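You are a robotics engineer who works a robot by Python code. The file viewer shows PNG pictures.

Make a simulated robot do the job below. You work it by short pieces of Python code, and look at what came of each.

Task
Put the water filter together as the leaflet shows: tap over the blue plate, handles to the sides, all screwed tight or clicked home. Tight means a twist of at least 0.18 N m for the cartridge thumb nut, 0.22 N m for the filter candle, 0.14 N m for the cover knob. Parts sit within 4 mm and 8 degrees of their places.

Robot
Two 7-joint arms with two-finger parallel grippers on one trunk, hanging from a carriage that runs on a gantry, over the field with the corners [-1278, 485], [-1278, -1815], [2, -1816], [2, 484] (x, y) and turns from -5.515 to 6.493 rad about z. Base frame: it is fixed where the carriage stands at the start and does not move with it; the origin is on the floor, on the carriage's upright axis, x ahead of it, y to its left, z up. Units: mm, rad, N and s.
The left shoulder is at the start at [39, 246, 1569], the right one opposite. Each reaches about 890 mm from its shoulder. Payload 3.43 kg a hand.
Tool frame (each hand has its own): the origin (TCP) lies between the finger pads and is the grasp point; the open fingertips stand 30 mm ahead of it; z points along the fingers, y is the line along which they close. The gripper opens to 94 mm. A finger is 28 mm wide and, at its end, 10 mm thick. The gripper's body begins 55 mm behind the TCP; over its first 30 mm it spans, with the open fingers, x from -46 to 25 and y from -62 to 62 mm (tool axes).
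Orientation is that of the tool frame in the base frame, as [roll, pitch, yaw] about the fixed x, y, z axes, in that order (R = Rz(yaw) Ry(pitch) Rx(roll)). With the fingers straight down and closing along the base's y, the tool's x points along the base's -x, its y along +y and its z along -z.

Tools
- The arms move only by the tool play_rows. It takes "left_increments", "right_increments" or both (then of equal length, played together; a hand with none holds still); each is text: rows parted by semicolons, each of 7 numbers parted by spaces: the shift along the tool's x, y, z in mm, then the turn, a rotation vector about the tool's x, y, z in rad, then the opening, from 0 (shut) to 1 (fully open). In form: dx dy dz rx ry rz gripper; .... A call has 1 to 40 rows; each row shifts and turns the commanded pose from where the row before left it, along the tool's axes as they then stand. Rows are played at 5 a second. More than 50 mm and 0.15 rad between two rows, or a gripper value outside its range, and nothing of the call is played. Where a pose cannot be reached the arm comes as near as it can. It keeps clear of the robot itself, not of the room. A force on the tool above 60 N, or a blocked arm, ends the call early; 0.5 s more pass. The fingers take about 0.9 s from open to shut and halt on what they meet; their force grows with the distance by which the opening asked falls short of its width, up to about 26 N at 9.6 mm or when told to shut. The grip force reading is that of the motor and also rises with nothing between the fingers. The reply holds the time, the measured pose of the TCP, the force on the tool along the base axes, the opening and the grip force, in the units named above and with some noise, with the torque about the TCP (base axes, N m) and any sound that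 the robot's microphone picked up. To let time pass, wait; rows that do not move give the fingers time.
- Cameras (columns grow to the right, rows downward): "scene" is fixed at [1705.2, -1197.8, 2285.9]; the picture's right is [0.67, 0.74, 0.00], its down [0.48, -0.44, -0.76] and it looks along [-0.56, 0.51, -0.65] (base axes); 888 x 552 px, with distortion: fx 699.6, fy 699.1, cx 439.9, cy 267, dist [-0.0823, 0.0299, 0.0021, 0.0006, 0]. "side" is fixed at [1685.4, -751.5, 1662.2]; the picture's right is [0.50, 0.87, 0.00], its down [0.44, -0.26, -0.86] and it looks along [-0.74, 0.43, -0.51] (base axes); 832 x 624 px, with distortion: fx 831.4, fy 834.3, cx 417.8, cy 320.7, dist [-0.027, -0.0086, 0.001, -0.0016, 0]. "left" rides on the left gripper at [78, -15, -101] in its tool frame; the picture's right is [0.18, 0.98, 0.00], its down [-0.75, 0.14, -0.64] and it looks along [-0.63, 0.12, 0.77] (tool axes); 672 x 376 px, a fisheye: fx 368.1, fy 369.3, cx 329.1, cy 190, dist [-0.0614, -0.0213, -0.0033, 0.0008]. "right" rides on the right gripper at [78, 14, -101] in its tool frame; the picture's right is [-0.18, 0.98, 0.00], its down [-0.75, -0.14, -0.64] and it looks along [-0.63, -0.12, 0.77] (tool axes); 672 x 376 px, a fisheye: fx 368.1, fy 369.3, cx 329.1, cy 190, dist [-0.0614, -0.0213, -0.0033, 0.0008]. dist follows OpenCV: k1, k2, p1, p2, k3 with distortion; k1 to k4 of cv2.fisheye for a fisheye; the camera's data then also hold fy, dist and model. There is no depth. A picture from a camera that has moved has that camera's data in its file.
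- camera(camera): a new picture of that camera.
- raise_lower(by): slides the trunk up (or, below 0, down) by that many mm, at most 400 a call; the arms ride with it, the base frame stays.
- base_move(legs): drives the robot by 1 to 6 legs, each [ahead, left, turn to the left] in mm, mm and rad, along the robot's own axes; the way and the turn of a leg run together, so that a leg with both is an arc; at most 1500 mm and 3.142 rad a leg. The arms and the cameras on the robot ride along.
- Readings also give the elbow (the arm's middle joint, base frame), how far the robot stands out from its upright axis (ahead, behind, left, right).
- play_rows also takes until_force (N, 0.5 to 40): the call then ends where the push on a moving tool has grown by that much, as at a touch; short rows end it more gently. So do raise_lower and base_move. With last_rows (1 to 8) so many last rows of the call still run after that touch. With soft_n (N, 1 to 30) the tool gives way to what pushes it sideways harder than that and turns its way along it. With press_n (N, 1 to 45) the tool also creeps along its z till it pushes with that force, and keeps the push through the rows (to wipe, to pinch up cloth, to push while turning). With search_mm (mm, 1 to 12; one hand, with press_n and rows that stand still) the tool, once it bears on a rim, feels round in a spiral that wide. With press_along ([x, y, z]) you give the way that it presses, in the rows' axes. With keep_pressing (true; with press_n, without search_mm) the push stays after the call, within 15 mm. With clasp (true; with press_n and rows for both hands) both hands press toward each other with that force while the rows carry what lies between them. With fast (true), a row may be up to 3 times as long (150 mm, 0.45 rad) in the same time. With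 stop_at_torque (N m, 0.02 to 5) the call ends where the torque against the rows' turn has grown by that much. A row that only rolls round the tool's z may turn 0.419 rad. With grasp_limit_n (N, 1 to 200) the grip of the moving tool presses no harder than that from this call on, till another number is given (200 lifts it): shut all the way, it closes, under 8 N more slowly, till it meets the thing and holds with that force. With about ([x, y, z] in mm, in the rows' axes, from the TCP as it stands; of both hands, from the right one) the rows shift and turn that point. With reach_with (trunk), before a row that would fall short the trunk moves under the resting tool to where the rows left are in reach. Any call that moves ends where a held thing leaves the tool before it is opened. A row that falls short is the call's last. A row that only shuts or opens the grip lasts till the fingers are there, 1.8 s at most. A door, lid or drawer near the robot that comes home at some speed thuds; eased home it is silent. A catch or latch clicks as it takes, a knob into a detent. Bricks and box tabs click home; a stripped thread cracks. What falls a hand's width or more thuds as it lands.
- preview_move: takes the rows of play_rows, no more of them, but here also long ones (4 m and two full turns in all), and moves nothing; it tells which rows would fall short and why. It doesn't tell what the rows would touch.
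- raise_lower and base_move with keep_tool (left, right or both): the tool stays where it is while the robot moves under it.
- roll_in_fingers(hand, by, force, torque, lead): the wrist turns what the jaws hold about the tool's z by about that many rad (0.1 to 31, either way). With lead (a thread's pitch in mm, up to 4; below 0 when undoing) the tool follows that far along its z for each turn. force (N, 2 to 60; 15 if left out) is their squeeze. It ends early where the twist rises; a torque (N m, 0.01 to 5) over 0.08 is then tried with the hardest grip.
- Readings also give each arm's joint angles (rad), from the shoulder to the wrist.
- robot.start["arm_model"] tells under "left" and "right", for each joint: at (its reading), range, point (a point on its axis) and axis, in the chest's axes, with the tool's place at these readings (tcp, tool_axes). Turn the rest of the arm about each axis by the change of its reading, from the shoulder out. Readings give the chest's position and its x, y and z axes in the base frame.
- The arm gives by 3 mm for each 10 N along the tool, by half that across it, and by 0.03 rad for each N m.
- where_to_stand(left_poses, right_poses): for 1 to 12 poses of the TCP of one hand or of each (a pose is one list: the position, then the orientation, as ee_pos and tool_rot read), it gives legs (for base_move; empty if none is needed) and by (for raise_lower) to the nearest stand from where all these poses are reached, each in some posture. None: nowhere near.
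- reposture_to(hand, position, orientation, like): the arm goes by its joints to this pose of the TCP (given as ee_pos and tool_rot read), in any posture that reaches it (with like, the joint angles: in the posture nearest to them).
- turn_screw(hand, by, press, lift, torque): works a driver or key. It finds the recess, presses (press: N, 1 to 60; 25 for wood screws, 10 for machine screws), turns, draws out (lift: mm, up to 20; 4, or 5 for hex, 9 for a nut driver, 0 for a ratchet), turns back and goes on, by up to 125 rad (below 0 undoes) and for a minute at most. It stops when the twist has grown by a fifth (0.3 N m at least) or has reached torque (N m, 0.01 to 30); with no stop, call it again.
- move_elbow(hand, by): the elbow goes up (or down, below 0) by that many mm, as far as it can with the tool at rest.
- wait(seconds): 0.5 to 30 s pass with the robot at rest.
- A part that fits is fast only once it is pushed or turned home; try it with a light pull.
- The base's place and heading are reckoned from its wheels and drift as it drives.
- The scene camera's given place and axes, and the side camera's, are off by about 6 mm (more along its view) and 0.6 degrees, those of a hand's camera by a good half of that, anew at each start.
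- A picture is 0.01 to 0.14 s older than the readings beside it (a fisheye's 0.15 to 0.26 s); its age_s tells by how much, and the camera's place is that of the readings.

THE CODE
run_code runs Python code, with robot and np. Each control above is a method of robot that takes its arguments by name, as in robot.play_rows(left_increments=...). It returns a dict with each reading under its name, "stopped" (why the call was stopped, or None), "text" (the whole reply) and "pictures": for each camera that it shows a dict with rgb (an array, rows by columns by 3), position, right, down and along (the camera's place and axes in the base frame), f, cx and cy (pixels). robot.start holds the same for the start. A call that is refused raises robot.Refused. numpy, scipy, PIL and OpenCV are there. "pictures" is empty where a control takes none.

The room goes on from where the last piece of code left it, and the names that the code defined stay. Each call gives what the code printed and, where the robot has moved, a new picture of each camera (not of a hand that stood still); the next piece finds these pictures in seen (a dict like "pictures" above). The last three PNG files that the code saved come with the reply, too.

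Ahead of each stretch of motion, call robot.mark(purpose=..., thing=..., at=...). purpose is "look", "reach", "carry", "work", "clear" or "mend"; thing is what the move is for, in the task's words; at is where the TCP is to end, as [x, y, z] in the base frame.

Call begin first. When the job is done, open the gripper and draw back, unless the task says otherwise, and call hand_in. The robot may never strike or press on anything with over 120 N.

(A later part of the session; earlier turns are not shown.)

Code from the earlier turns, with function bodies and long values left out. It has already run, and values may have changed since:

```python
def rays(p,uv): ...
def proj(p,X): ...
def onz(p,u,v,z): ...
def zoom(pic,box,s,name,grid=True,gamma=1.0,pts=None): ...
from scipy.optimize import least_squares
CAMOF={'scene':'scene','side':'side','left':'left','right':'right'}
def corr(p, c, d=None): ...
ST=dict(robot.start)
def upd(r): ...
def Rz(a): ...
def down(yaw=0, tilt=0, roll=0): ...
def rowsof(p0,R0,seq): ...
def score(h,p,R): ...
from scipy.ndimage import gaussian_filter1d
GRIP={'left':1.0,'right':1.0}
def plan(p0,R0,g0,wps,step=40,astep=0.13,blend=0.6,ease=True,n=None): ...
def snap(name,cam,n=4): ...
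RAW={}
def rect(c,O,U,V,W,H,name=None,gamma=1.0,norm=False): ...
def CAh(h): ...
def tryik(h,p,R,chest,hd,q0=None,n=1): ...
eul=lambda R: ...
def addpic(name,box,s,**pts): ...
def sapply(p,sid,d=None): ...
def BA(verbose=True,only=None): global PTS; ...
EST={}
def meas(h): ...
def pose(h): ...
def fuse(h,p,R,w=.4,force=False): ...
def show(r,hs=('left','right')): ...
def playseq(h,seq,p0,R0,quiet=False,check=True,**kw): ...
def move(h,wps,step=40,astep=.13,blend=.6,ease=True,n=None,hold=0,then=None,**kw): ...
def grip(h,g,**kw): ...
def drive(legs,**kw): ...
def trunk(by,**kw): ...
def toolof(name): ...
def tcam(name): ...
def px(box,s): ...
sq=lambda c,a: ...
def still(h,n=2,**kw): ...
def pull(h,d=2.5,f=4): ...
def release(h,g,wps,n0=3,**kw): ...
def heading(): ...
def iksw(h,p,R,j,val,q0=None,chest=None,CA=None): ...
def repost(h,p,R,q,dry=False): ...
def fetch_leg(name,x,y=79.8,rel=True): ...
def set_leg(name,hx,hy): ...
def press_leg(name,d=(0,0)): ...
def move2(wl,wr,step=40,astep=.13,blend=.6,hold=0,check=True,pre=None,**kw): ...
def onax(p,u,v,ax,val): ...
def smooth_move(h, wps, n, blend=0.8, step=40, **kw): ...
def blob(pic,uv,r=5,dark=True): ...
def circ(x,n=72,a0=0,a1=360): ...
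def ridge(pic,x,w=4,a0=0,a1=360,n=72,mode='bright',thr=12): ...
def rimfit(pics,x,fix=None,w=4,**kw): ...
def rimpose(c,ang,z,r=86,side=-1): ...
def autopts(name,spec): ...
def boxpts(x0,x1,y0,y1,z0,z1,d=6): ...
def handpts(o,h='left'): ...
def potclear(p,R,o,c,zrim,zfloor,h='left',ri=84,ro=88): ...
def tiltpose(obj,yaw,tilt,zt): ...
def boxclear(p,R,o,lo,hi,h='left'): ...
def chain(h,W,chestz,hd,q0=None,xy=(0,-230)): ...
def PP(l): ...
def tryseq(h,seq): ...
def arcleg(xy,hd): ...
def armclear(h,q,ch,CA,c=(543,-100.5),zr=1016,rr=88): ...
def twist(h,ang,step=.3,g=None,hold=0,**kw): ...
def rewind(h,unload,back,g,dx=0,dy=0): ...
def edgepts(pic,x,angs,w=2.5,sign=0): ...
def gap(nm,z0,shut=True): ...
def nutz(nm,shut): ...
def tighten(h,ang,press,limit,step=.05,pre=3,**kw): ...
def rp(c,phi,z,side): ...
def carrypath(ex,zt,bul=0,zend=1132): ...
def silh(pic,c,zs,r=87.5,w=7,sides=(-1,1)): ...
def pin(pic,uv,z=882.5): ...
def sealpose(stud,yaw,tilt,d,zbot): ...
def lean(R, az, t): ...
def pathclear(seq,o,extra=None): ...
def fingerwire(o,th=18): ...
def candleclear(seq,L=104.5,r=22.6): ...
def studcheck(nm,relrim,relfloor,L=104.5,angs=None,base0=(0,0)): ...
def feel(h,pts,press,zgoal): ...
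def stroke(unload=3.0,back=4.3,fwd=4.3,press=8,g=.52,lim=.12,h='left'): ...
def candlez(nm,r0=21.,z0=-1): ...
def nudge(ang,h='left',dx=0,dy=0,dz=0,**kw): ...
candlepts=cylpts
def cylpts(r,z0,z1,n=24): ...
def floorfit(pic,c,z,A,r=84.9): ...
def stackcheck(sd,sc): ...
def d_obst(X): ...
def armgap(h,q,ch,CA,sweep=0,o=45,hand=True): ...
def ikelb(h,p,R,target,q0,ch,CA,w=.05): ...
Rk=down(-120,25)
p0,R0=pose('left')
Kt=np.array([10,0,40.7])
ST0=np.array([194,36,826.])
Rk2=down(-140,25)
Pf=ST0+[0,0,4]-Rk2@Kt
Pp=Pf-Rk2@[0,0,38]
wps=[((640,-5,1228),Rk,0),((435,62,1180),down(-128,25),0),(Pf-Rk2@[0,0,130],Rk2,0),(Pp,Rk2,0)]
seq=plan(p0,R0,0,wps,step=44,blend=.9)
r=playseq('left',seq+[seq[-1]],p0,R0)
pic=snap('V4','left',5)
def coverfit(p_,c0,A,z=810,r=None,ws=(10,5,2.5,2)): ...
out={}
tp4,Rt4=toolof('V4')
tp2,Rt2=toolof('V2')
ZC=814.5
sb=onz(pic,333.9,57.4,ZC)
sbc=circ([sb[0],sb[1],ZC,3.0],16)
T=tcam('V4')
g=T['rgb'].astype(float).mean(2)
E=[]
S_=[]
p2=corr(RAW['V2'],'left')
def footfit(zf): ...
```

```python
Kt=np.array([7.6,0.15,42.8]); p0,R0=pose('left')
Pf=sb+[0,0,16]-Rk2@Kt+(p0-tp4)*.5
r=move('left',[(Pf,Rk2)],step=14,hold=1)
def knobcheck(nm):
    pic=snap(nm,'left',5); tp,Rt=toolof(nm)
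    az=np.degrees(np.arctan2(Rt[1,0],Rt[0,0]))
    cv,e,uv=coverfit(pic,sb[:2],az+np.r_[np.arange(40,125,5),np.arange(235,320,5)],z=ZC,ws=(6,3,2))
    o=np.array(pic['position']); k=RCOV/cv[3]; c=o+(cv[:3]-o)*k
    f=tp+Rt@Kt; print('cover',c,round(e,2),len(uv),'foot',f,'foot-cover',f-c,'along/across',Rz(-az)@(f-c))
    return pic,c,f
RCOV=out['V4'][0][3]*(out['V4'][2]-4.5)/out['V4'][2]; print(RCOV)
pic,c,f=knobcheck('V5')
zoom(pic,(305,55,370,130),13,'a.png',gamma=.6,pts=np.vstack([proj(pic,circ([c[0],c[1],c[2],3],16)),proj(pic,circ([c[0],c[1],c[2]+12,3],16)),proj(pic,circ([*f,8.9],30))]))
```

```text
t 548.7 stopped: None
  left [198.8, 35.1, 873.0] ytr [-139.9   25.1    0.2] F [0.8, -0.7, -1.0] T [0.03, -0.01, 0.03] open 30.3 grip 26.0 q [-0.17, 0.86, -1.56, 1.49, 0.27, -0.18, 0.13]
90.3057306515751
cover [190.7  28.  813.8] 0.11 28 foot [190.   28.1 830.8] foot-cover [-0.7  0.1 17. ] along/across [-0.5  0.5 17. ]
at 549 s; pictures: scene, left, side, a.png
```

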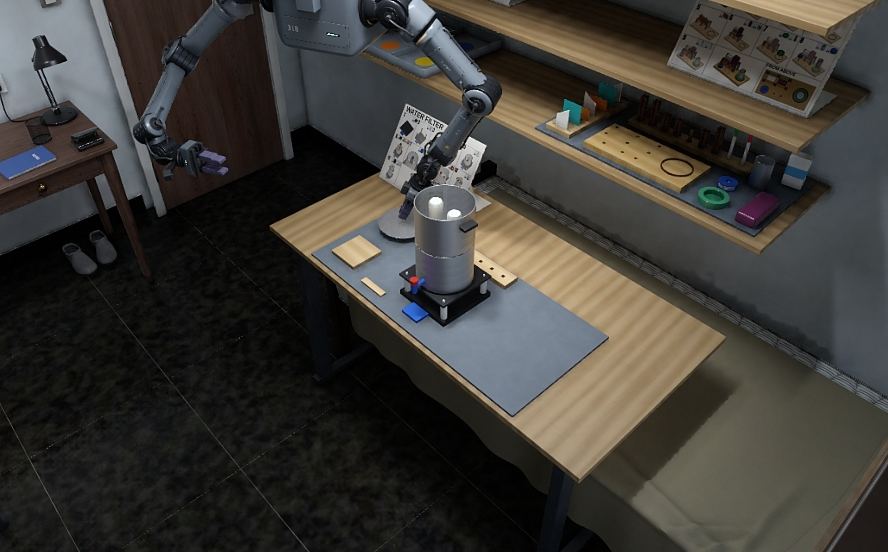

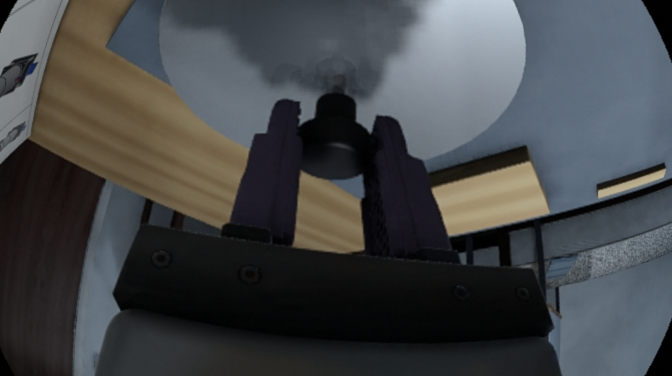

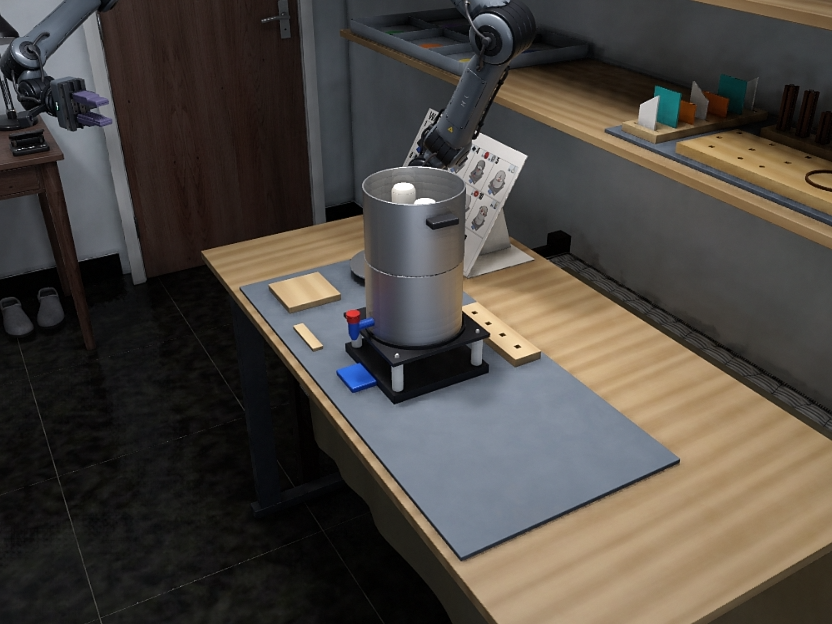

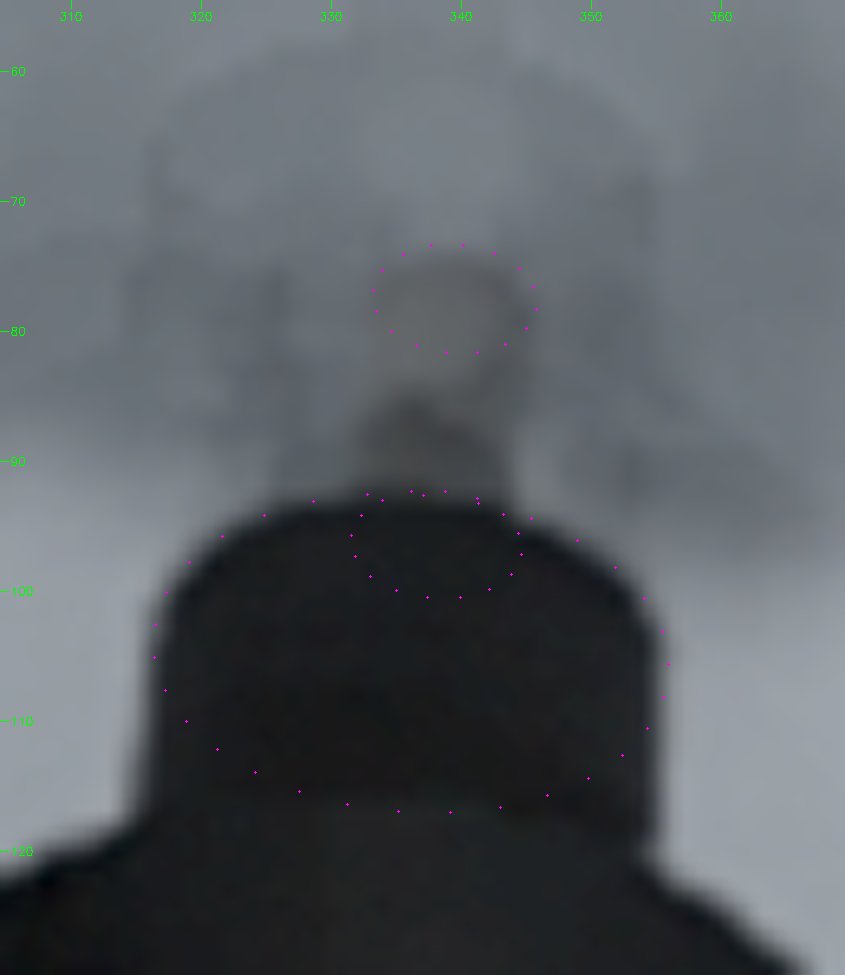

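```python
pic=snap('V5b','left',10); tp,Rt=toolof('V5b')
g=pic['rgb'].astype(float).mean(2)
lo,hi=np.percentile(g[50:85,310:365],[2,98]); im=np.clip((g-lo)/(hi-lo),0,1); im3=(np.dstack([im]*3)*255).astype(np.uint8)
az=np.degrees(np.arctan2(Rt[1,0],Rt[0,0]))
cv,e,uv=coverfit(pic,sb[:2],az+np.r_[np.arange(40,125,5),np.arange(235,320,5)],z=ZC,ws=(6,3,2))
o=np.array(pic['position']); c=o+(cv[:3]-o)*RCOV/cv[3]; f=tp+Rt@Kt; fm=f.copy(); fm[2]=2*c[2]-f[2]
zoom(im3,(305,40,370,110),14,'a.png',pts=np.vstack([proj(pic,circ([*fm,8.9],30)),proj(pic,circ([*fm,3.3],12)),proj(pic,circ([*c,3],12))]))
zoom(im3,(305,40,370,110),14,'b.png')
```

```text
at 549 s; pictures: a.png, b.png
```

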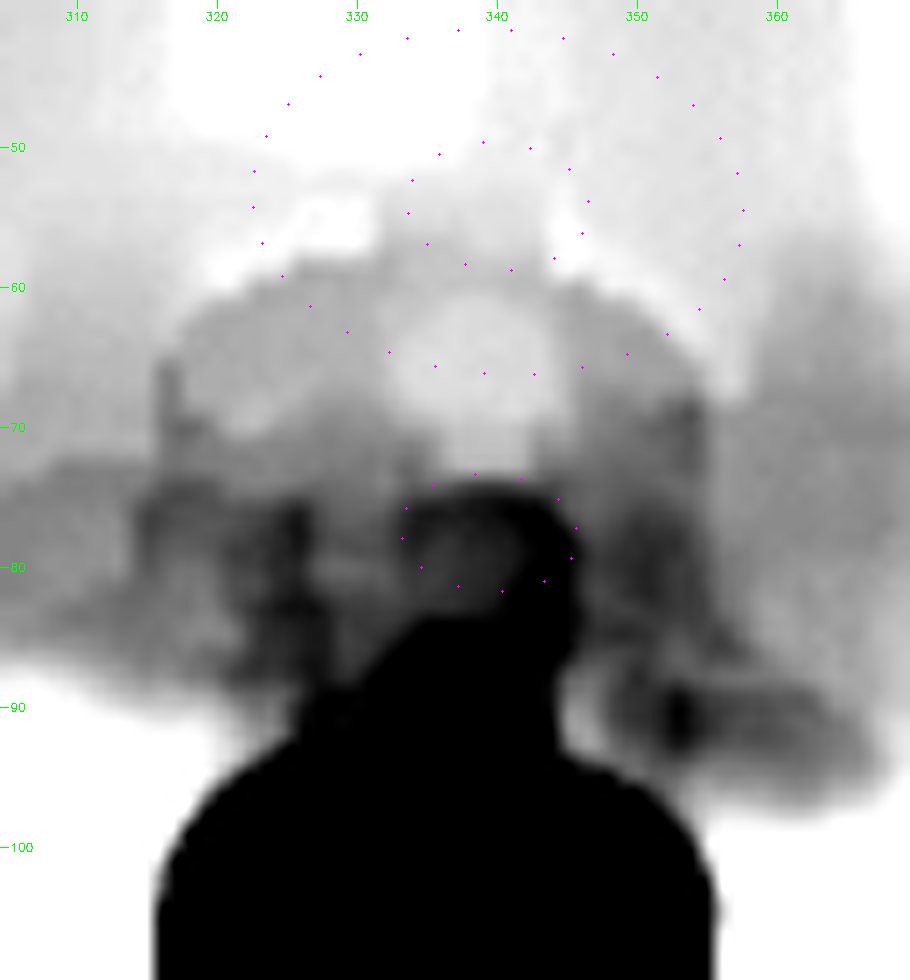

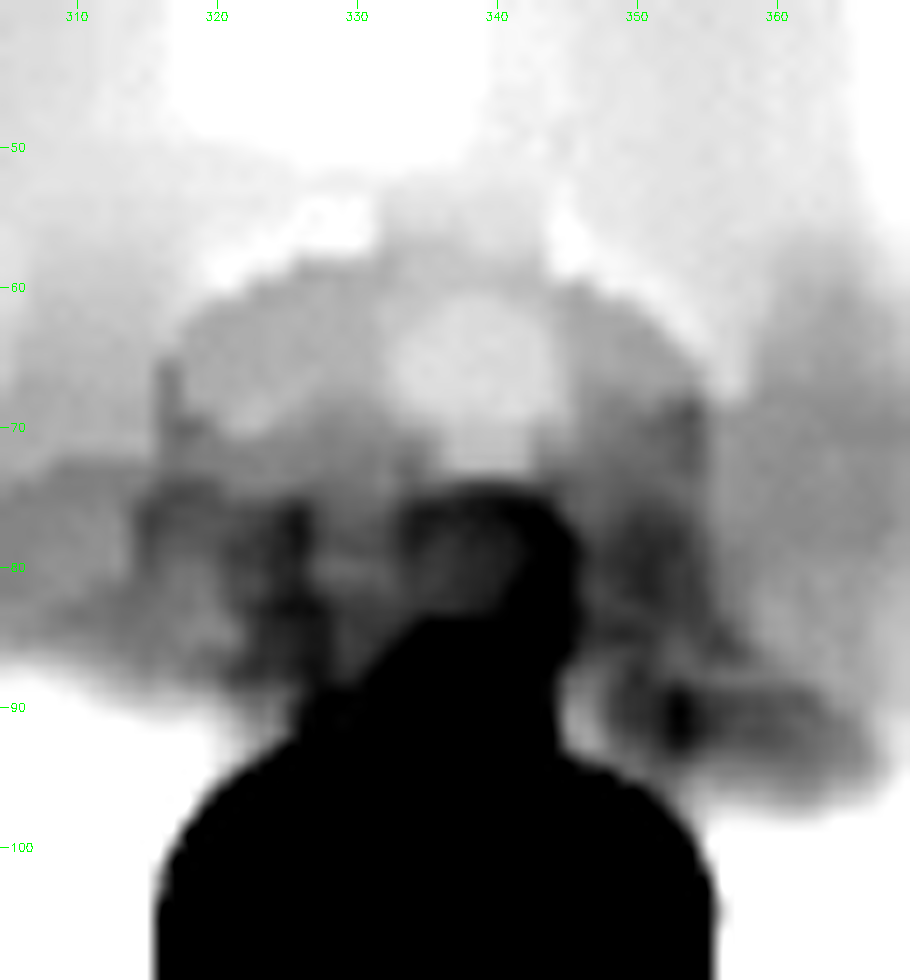

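```python
p0,R0=pose('left')
d=Rz(az)@np.array([0.5,-0.65,0])
seq=[(p0+d+[0,0,-1.5*(i+1)],R0,0) for i in range(10)]
r=playseq('left',seq,p0,R0,check=False,until_force=2.5)
pic,c,f=knobcheck('V6')
zoom(pic,(305,65,370,130),13,'a.png',gamma=.6,pts=np.vstack([proj(pic,circ([c[0],c[1],c[2],3],16)),proj(pic,circ([c[0],c[1],c[2]+12,3],16)),proj(pic,circ([*f,8.9],30))]))
```

```text
t 551.1 stopped: stopped in row 10 (left hand): the force on the tool changed by as much as was asked; the commanded pose now lies on the row's line, as far along as the tool got
  left [199.5, 36.0, 861.2] ytr [-139.7   24.8   -0.3] F [0.1, -0.1, -0.4] T [0.08, 0.02, -0.01] open 30.3 grip 26.4 q [-0.17, 0.84, -1.55, 1.44, 0.25, -0.17, 0.14]
cover [192.8  28.5 814.5] 0.09 30 foot [192.4  28.3 818.1] foot-cover [-0.4 -0.2  3.6] along/across [-0.4  0.1  3.6]
at 551 s; pictures: scene, left, side, a.png
```

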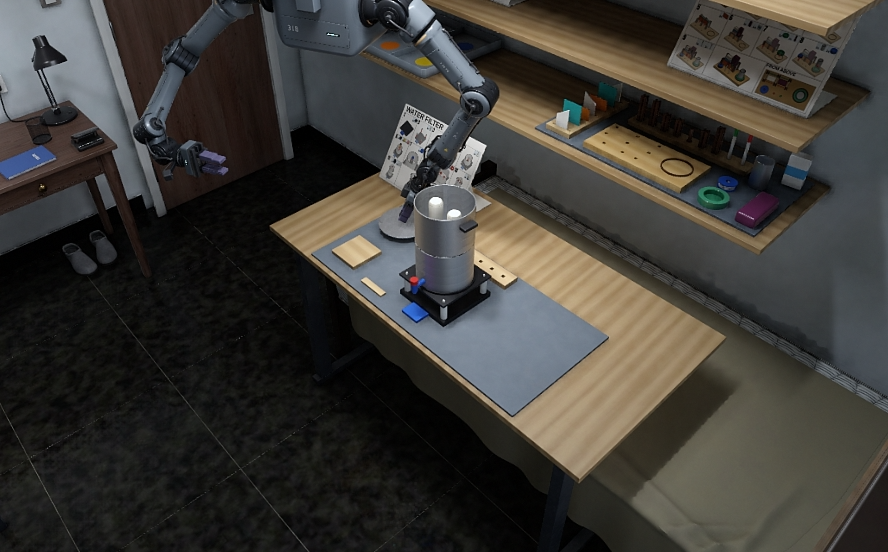

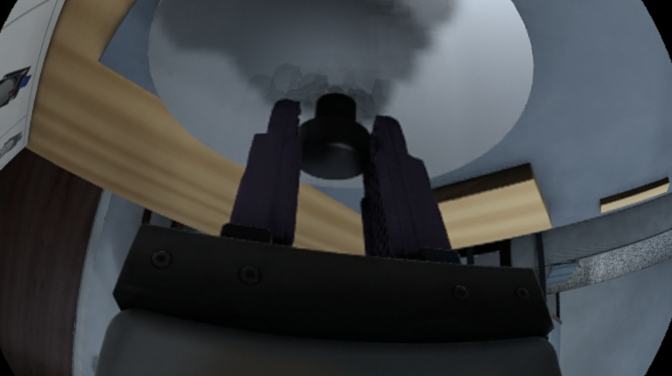

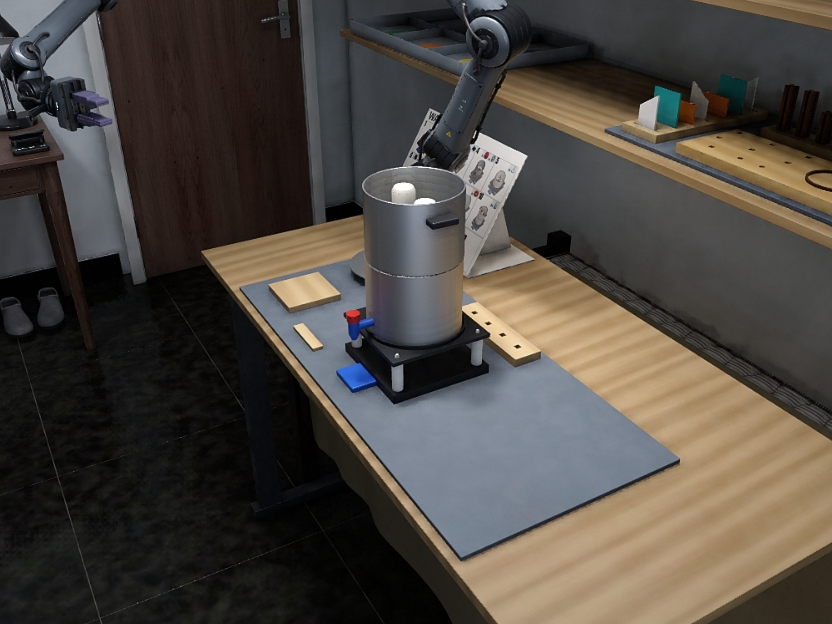

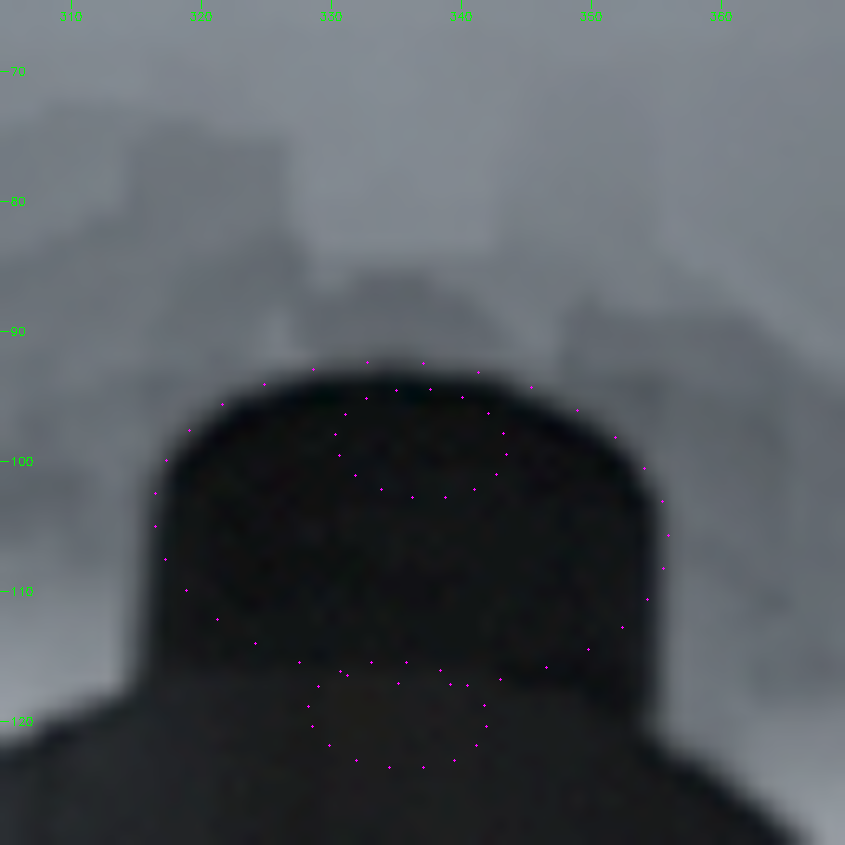

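```python
p0,R0=pose('left'); tp,Rt=toolof('V6')
ax=np.r_[(c+(p0-tp)*.5)[:2],0]; hc=ax+[0,0,f[2]+24.3+(p0[2]-tp[2])*.5]; print(hc)
k0=R0.T@(hc-p0); print(k0)
robot.mark(purpose='reach',thing='cover knob',at=(hc+[0,0,17]).round().tolist())
seq=[(p0,R0,.48)]
for t in (.2,.48,.76,1):
    Rr=down(-140+18*t,25*(1-t)); seq.append((hc-Rr@(k0*(1-t)+np.array([0,0,17])*t),Rr,.48))
for k in range(1,6): seq.append((seq[4][0],down(-122+22.5*k,0),.48))
rows=rowsof(p0,R0,seq); print(rows)
```

```text
[192.1  28.8 842.9]
[-1.7  0.8 20.9]
0.000 0.000 0.000 0.00000 0.00000 0.00000 0.4800; -2.055 -0.409 0.764 -0.02728 0.08277 -0.05292 0.4800; -2.852 -0.217 1.145 -0.02500 0.12209 -0.08439 0.4800; -2.687 0.033 1.181 -0.01453 0.12209 -0.08681 0.4800; -2.182 0.199 1.028 -0.00395 0.10467 -0.07533 0.4800; 0.000 0.000 0.000 0.00000 0.00000 -0.39270 0.4800; 0.000 0.000 0.000 0.00000 0.00000 -0.39270 0.4800; 0.000 0.000 0.000 0.00000 0.00000 -0.39270 0.4800; 0.000 0.000 0.000 0.00000 0.00000 -0.39270 0.4800; 0.000 0.000 0.000 0.00000 0.00000 -0.39270 0.4800
at 551 s; pictures: none, as the robot has not moved
```

```python
seq=[(p0,R0,.48)]
for t in (.2,.48,.76,1):
    Rr=down(-139.7+14*t,24.8*(1-t)); seq.append((hc-Rr@(k0*(1-t)+np.array([0,0,17])*t),Rr,.48))
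for k in range(1,6): seq.append((seq[4][0],down(-125.7+23.3*k,0),.48))
r=playseq('left',seq+[seq[-1]],p0,R0); print(r["left joints allow a turn about the tool's z of"],r['left_elbow'])
pic=snap('V7','left',5); tp,Rt=toolof('V7'); T=tcam('V7')
KP=((0,8.9),(18,8.9),(18,15.4),(28,15.4),(30.5,13))
zoom(T,(270,70,400,190),8,'a.png',gamma=.6,pts=proj(T,candlepts(np.array([0,0,17+24.3]),[0,0,-1.],prof=KP[2:],n=36)))
```

```text
t 554.2 stopped: None
  left [193.7, 27.6, 857.3] ytr [-9.3 -0.1 -0. ] F [-1.0, 0.5, 0.5] T [0.0, 0.02, 0.01] open 45.3 grip 0.0 q [-0.7, 0.47, -0.66, 1.54, 0.16, -0.72, 1.67]
[6.283, -1.92] [290.9, 221.4, 1337.7]
at 554 s; pictures: scene, left, side, a.png
```

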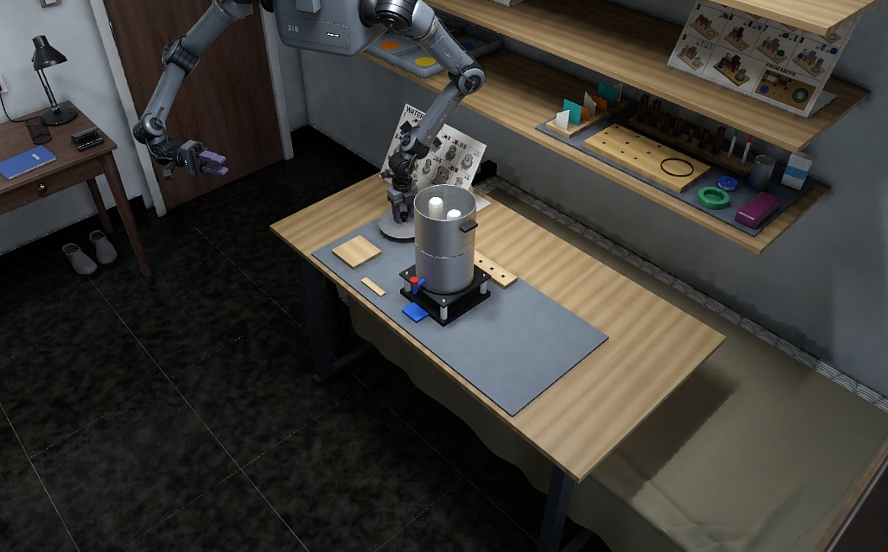

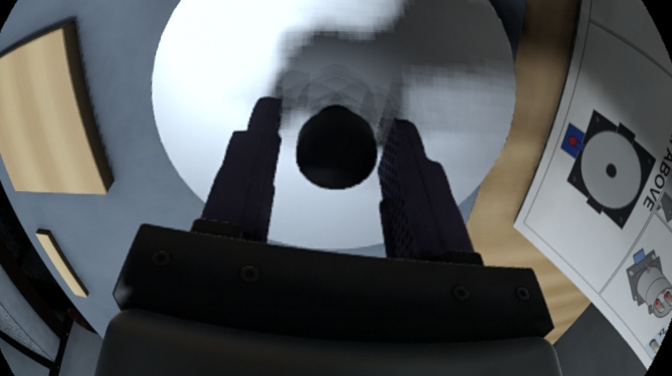

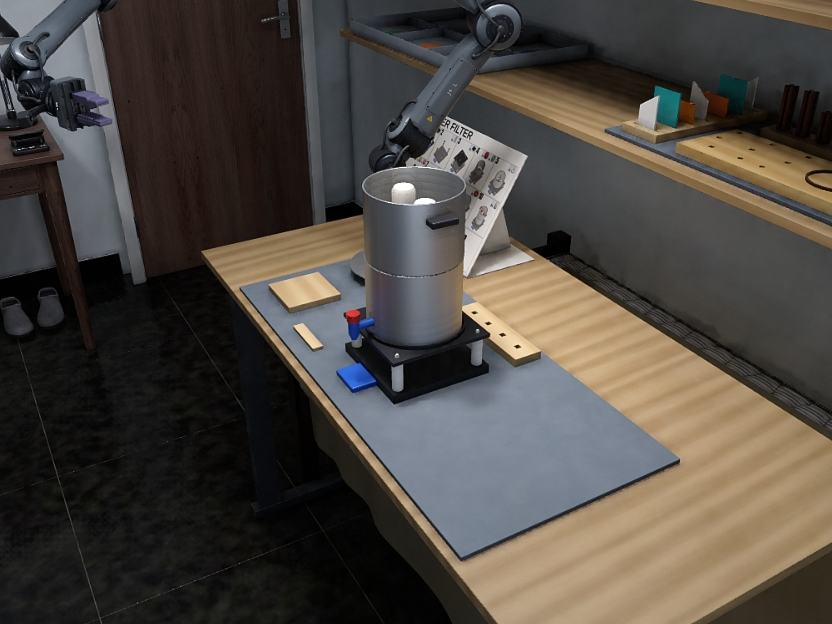

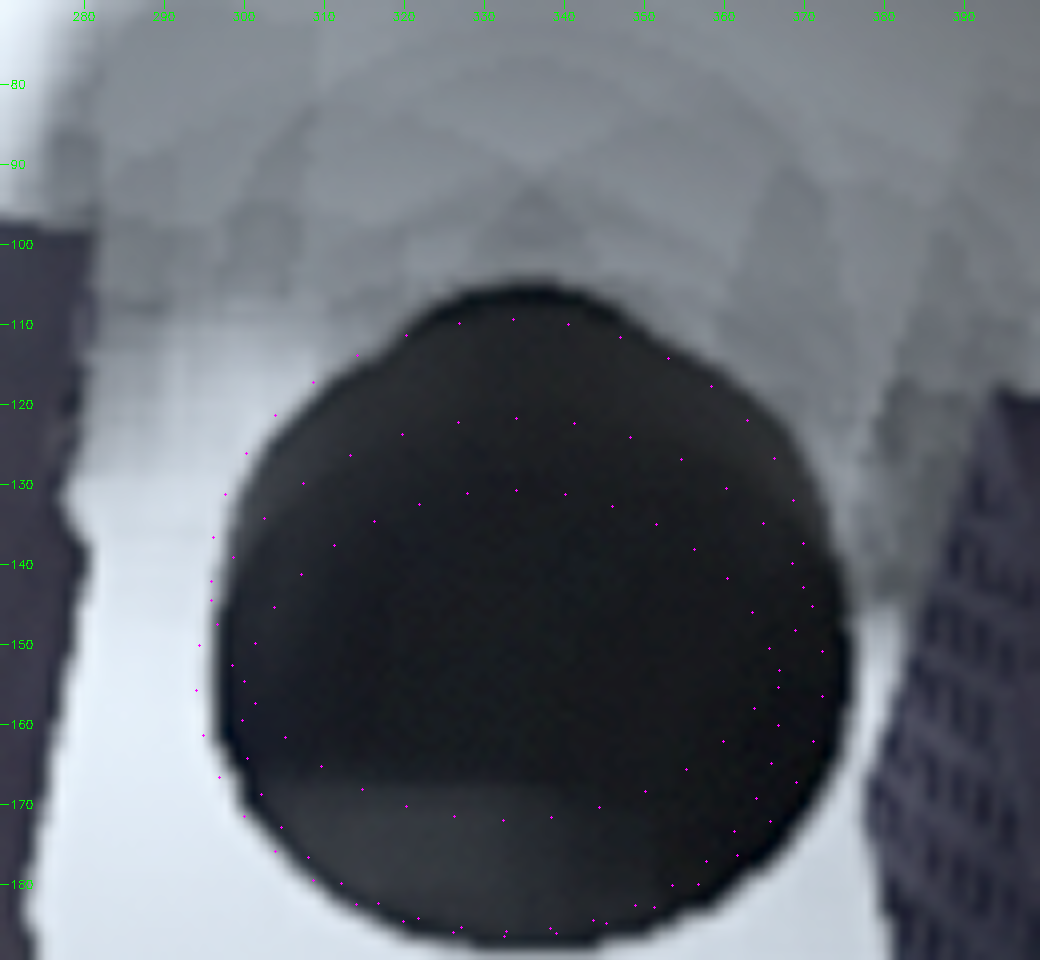

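```python
az=np.degrees(np.arctan2(Rt[1,0],Rt[0,0]))
cv,e,uv=coverfit(pic,sb[:2],az+np.r_[np.arange(45,130,5),np.arange(235,315,5)],z=ZC,ws=(6,3,2))
o=np.array(pic['position']); c=o+(cv[:3]-o)*RCOV/cv[3]; ct=Rt.T@(c-tp); print('cover centre in tool',ct,e)
dx,dy=np.clip(ct[0],-2,2),np.clip((ct[1]+1.1)/2,-2,2)
robot.mark(purpose='work',thing='cover knob',at=[193,29,855])
r=upd(robot.play_rows(left_increments='%.2f %.2f 0 0 0 0 0.42; 0 0 0 0 0 0 0'%(dx,dy))); GRIP['left']=0; EST.pop('left',None); show(r,('left',))
r=twist('left',4.6,.3,press_n=8,stop_at_torque=0.09)
print(r['left_elbow'])
```

```text
cover centre in tool [ 0.7  0.9 44.1] 0.12061728790995829
t 555.1 stopped: None
  left [192.2, 29.1, 858.4] ytr [-9.3 -0.1 -0. ] F [0.9, 0.8, 0.1] T [0.0, 0.01, -0.02] open 30.2 grip 26.0 q [-0.7, 0.47, -0.66, 1.54, 0.16, -0.72, 1.66]
t 558.8 stopped: None
  left [192.1, 28.6, 858.5] ytr [87.2 -0.1 -0.1] F [0.3, -1.6, 6.4] T [0.01, -0.01, 0.06] open 30.2 grip 26.1 q [0.4, 0.59, -2.3, 1.53, 0.07, -0.83, -1.5]
  allow [1.745, -6.283]
[433.3, -17.6, 1312.9]
at 559 s; pictures: scene, left, side
```

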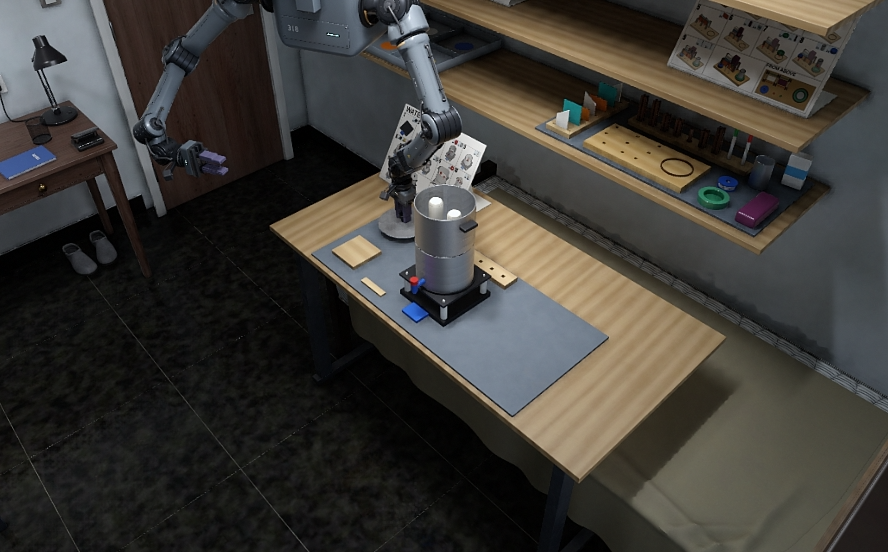

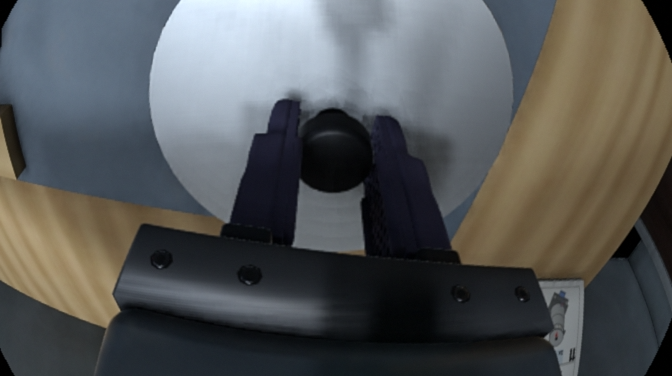

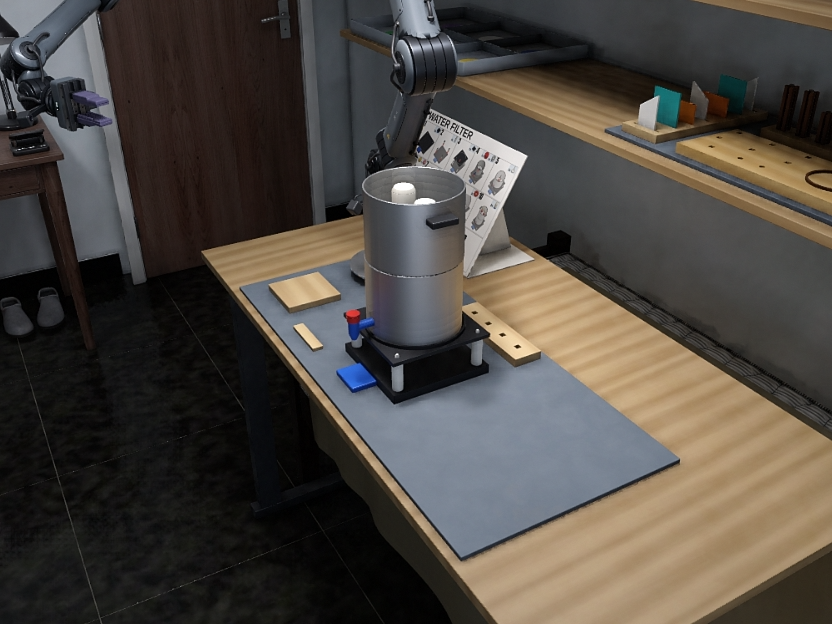

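```python
def gapnow(o=45):
    return armgap('left',np.array(ST['left_joint angles']),np.array(ST['chest position']),np.array(ST['chest axes']).T,o=o)
def coverintool(nm):
    pic=snap(nm,'left',4); tp,Rt=toolof(nm); az=np.degrees(np.arctan2(Rt[1,0],Rt[0,0]))
    cv,e,uv=coverfit(pic,sb[:2],az+np.r_[np.arange(45,130,5),np.arange(235,315,5)],z=ZC,ws=(6,3,2))
    o=np.array(pic['position']); c=o+(cv[:3]-o)*RCOV/cv[3]; ct=Rt.T@(c-tp)
    g=pic['rgb'].astype(float).mean(2)[175:205,328:342].mean(1); v=175+np.argmax(gaussian_filter1d(g,1,order=1))
    print('  cover centre in tool',ct,round(e,2),'head far edge row',v); return ct
print(gapnow()); coverintool('V8')
for i in range(2):
    r=stroke(unload=2.6,back=4.6,fwd=4.6,g=.42,lim=.09)
    print(r['left_elbow'],gapnow()); coverintool('V9_%d'%i)
    if r['stopped'] or 'out of reach' in r['text'] or min(v[0] for v in gapnow().values())<40: break
```

```text
{'tank': (105, 'tube'), 'handle': (101, 'tube'), 'shelf': (310, 'j6'), 'leaf': (101, 'j6'), 'stand': (198, 'body')}
  cover centre in tool [-1.4  0.  43. ] 0.12 head far edge row 192
t 562.3 stopped: None
  left [191.6, 30.7, 858.3] ytr [-9.3  0.1 -0.2] F [0.9, 1.1, -0.2] T [0.0, 0.02, -0.02] open 39.1 grip 0.1 q [-0.77, 0.36, -0.51, 1.53, 0.16, -0.7, 1.49]
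  gripped [191.3, 30.5, 858.3] [-0.3, -0.3, 0.5] 30.3 [0.1, -61.8, 1590.6]
t 567.0 stopped: None
  left [190.8, 30.9, 857.5] ytr [87.3 -0.3 -0.1] F [0.1, -0.5, 10.1] T [0.05, 0.1, 0.01] open 30.3 grip 26.2 q [0.31, 0.64, -2.16, 1.53, 0.1, -0.83, -1.65]
  allow [1.745, -5.934]
[436.3, 11.3, 1314.1] {'tank': (114, 'tube'), 'handle': (113, 'tube'), 'shelf': (303, 'j5'), 'leaf': (99, 'j6'), 'stand': (199, 'body')}
  cover centre in tool [-0.9 -0.1 42.3] 0.08 head far edge row 192
t 571.3 stopped: None
  left [191.8, 29.9, 857.7] ytr [-9.4 -0.1 -0.4] F [0.1, 0.3, -0.2] T [0.04, 0.0, 0.0] open 39.3 grip 0.1 q [-0.8, 0.3, -0.44, 1.53, 0.14, -0.69, 1.41]
  gripped [191.8, 30.2, 857.8] [0.0, 0.7, -0.5] 30.4 [0.1, -61.7, 1591.1]
t 575.8 stopped: None
  left [190.4, 28.7, 855.6] ytr [87.2 -0.1 -0. ] F [0.1, -0.1, 5.1] T [-0.01, -0.02, 0.04] open 30.4 grip 26.0 q [0.28, 0.66, -2.1, 1.53, 0.09, -0.82, -1.69]
  allow [1.745, -5.76]
[435.7, 23.8, 1312.8] {'tank': (117, 'tube'), 'handle': (117, 'tube'), 'shelf': (304, 'j5'), 'leaf': (101, 'j6'), 'stand': (199, 'body')}
  cover centre in tool [-1.9 -0.1 41.5] 0.09 head far edge row 193
at 576 s; pictures: scene, side
```

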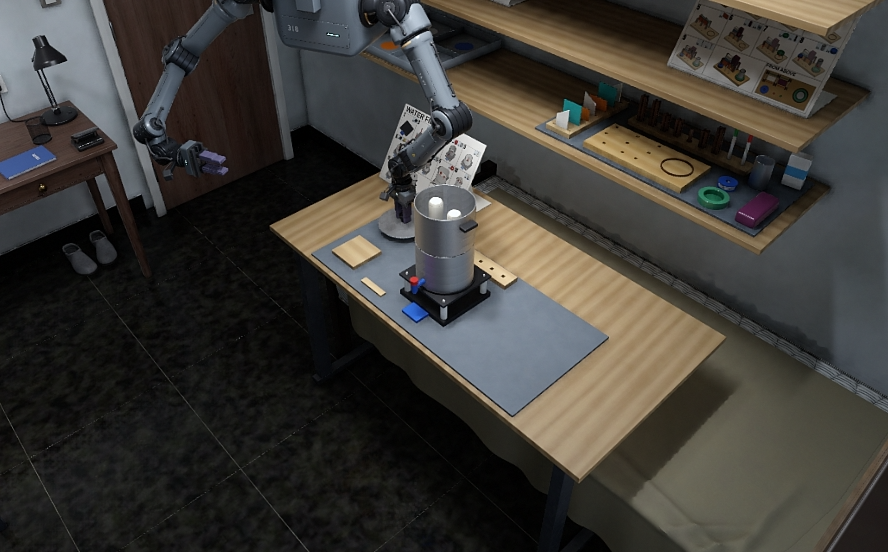

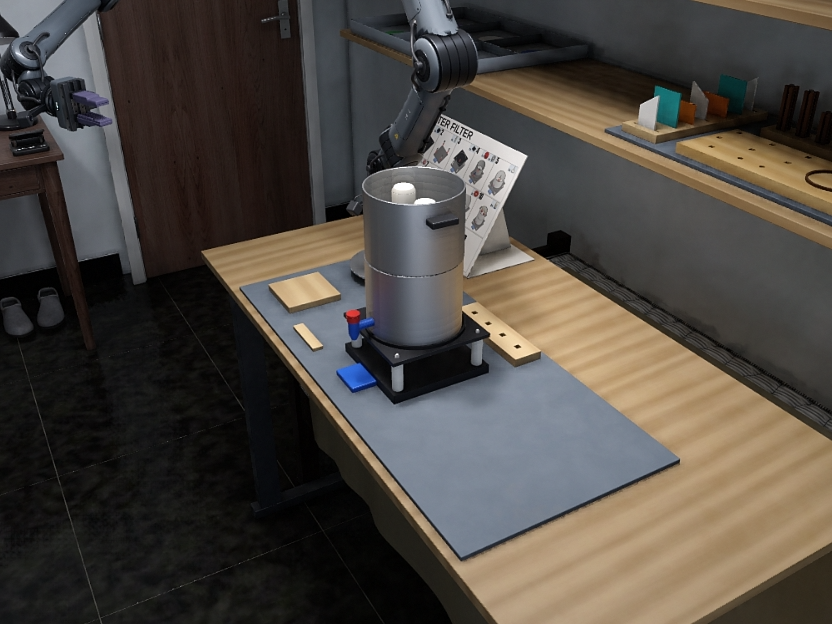

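```python
r=rewind('left',1.8,4.3,.42)
r=upd(robot.play_rows(left_increments='0 0 0 0 0 0 0')); GRIP['left']=0; EST.pop('left',None); show(r,('left',))
r=twist('left',4.2,.2,press_n=9,stop_at_torque=0.09)
coverintool('V10')
```

```text
t 579.2 stopped: None
  left [190.3, 28.8, 855.4] ytr [-26.3   0.1  -0.1] F [-0.8, -0.2, 0.6] T [0.03, 0.02, -0.04] open 39.1 grip 0.0 q [-0.77, 0.34, -0.49, 1.52, 0.16, -0.69, 1.17]
t 579.9 stopped: None
  left [190.6, 28.9, 855.3] ytr [-26.3   0.1  -0.1] F [-0.1, -0.1, 0.3] T [-0.01, 0.0, 0.04] open 30.3 grip 25.2 q [-0.77, 0.34, -0.49, 1.52, 0.16, -0.69, 1.17]
  > left_mean force: [0.13, 0.24, -0.06]
  > right_mean force: [0.18, -0.05, -0.09]
t 584.5 stopped: None
  left [191.6, 29.2, 855.0] ytr [93.  -0.1  0.1] F [0.2, 0.6, 5.3] T [0.02, -0.03, 0.05] open 30.3 grip 26.6 q [0.22, 0.68, -2.02, 1.52, 0.1, -0.81, -1.67]
  allow [1.92, -5.585]
  cover centre in tool [-0.7 -0.2 40.4] 0.09 head far edge row 192
at 585 s; pictures: scene, left, side
```

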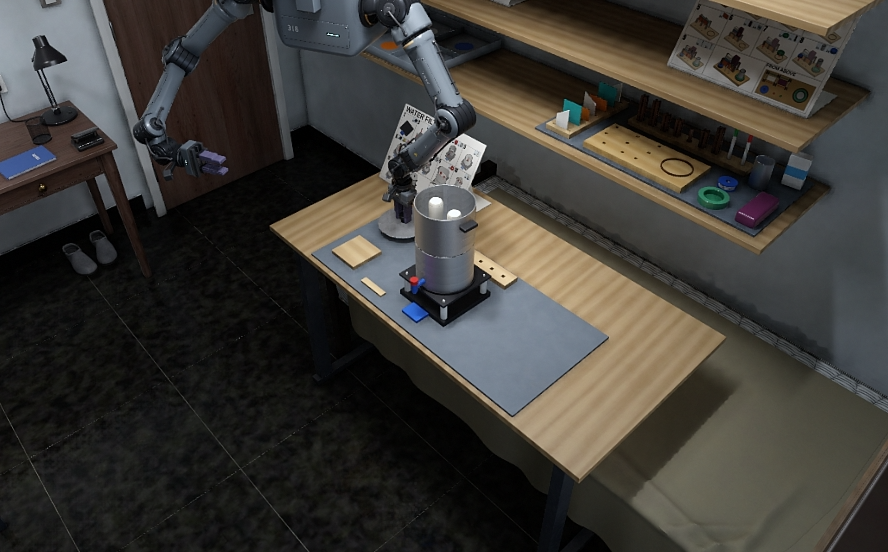

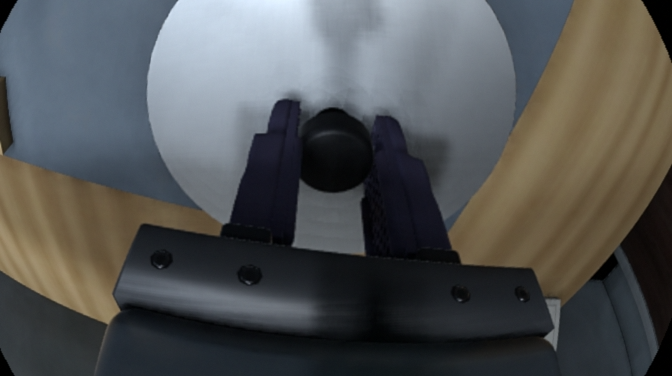

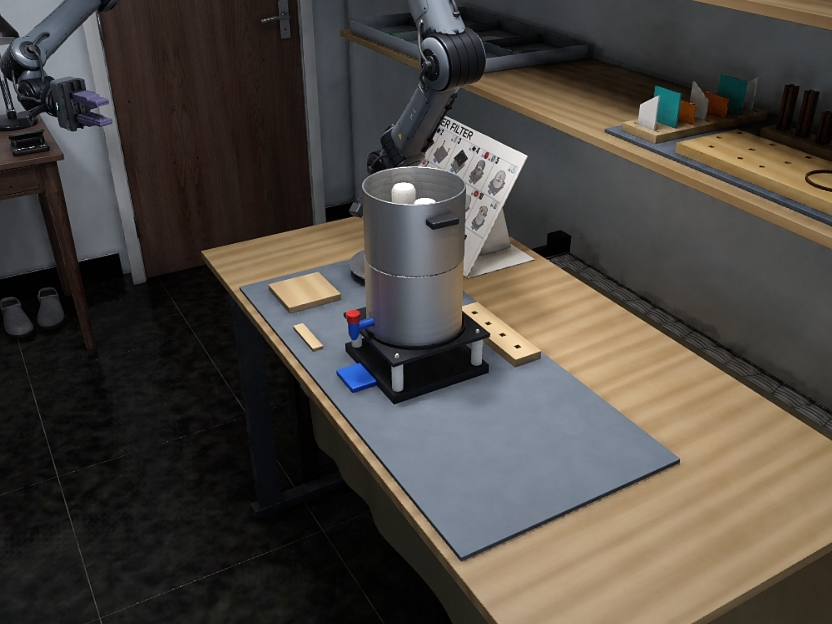

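```python
r=rewind('left',1.8,3.6,.42)
r=upd(robot.play_rows(left_increments='0 0 0 0 0 0 0')); GRIP['left']=0; EST.pop('left',None); show(r,('left',))
r=twist('left',3.6,.12,press_n=12,stop_at_torque=0.09)
coverintool('V11')
```

```text
t 587.5 stopped: None
  left [191.9, 29.6, 854.6] ytr [-60.9   0.1  -0.1] F [0.2, 0.1, -0.4] T [0.01, 0.0, -0.01] open 39.2 grip 0.0 q [-0.69, 0.46, -0.66, 1.52, 0.16, -0.71, 0.76]
t 588.3 stopped: None
  left [191.5, 29.4, 854.5] ytr [-60.9   0.1  -0.1] F [-0.4, 0.3, 0.5] T [-0.01, -0.01, -0.01] open 30.2 grip 25.9 q [-0.69, 0.46, -0.66, 1.52, 0.16, -0.71, 0.76]
  > left_mean force: [-0.1, 0.01, 0.13]
  > right_mean force: [-0.03, -0.03, 0.02]
t 594.8 stopped: None
  left [191.4, 28.8, 855.0] ytr [92.9 -0.3  0.2] F [-1.1, -1.8, 11.8] T [-0.01, 0.02, 0.04] open 30.2 grip 26.3 q [0.19, 0.68, -1.99, 1.51, 0.11, -0.8, -1.7]
  allow [1.92, -5.411]
  cover centre in tool [-1.7  0.  39.1] 0.14 head far edge row 195
at 595 s; pictures: scene, side
```

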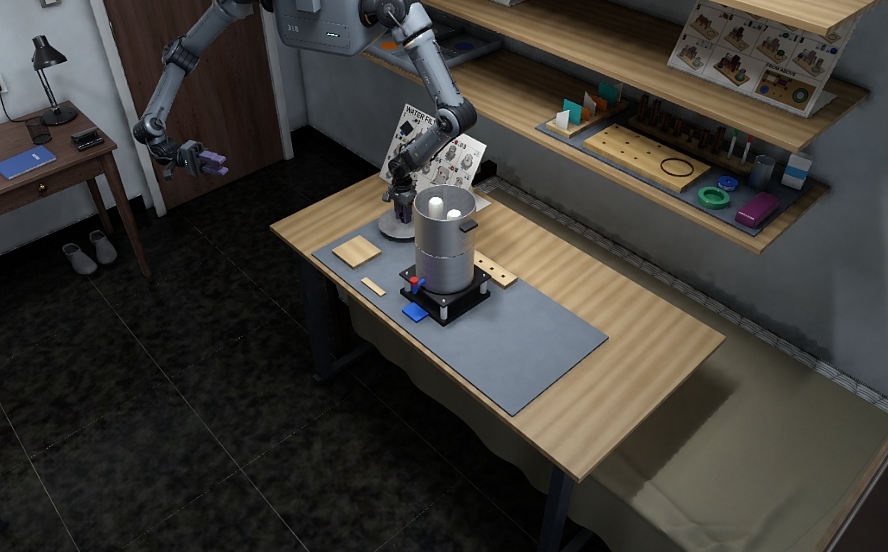

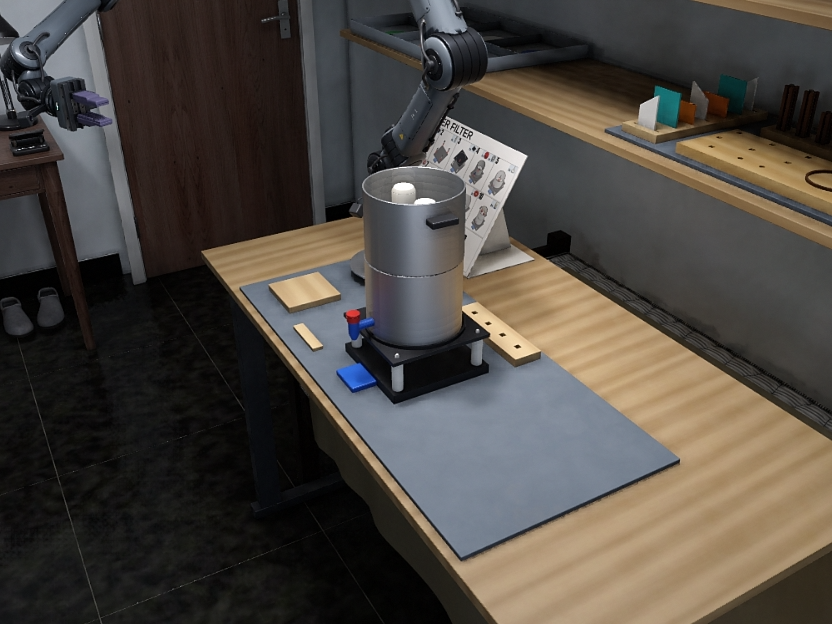

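```python
r=rewind('left',4.2,4.6,.42)
r=upd(robot.play_rows(left_increments='0 0 0 0 0 0 0')); GRIP['left']=0; EST.pop('left',None); show(r,('left',))
steps=[.25]*10+[.18,.15]+[.11]*17
r=upd(robot.play_rows(left_increments='; '.join('0 0 0 0 0 %.3f 0'%s for s in steps),press_n=11,stop_at_torque=0.09)); EST.pop('left',None); show(r,('left',))
coverintool('V12')
```

```text
t 598.4 stopped: None
  left [192.0, 30.5, 854.7] ytr [-3.4 -0.  -0.2] F [0.5, -0.4, 0.0] T [0.07, 0.03, -0.01] open 39.4 grip 0.0 q [-0.84, 0.15, -0.26, 1.52, 0.12, -0.66, 1.3]
t 599.1 stopped: None
  left [190.5, 30.3, 854.1] ytr [-3.9 -0.1 -0.3] F [-0.1, -0.3, 0.5] T [-0.02, 0.0, 0.02] open 30.4 grip 26.3 q [-0.84, 0.15, -0.26, 1.52, 0.12, -0.66, 1.29]
  > left_mean force: [0.16, 0.02, 0.26]
  > right_mean force: [-0.07, -0.02, 0.17]
t 603.1 stopped: stopped in row 18 (left hand): the torque grew by the amount asked; the commanded pose is now the measured one
  left [190.3, 28.8, 854.4] ytr [168.7  -0.1   0. ] F [0.4, -0.2, 0.7] T [-0.02, 0.01, -0.01] open 30.4 grip 25.6 q [-0.18, 0.72, -1.46, 1.52, 0.15, -0.78, -0.81]
  cover centre in tool [-1.3 -0.2 39. ] 0.1 head far edge row 194
at 603 s; pictures: scene, left, side
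```

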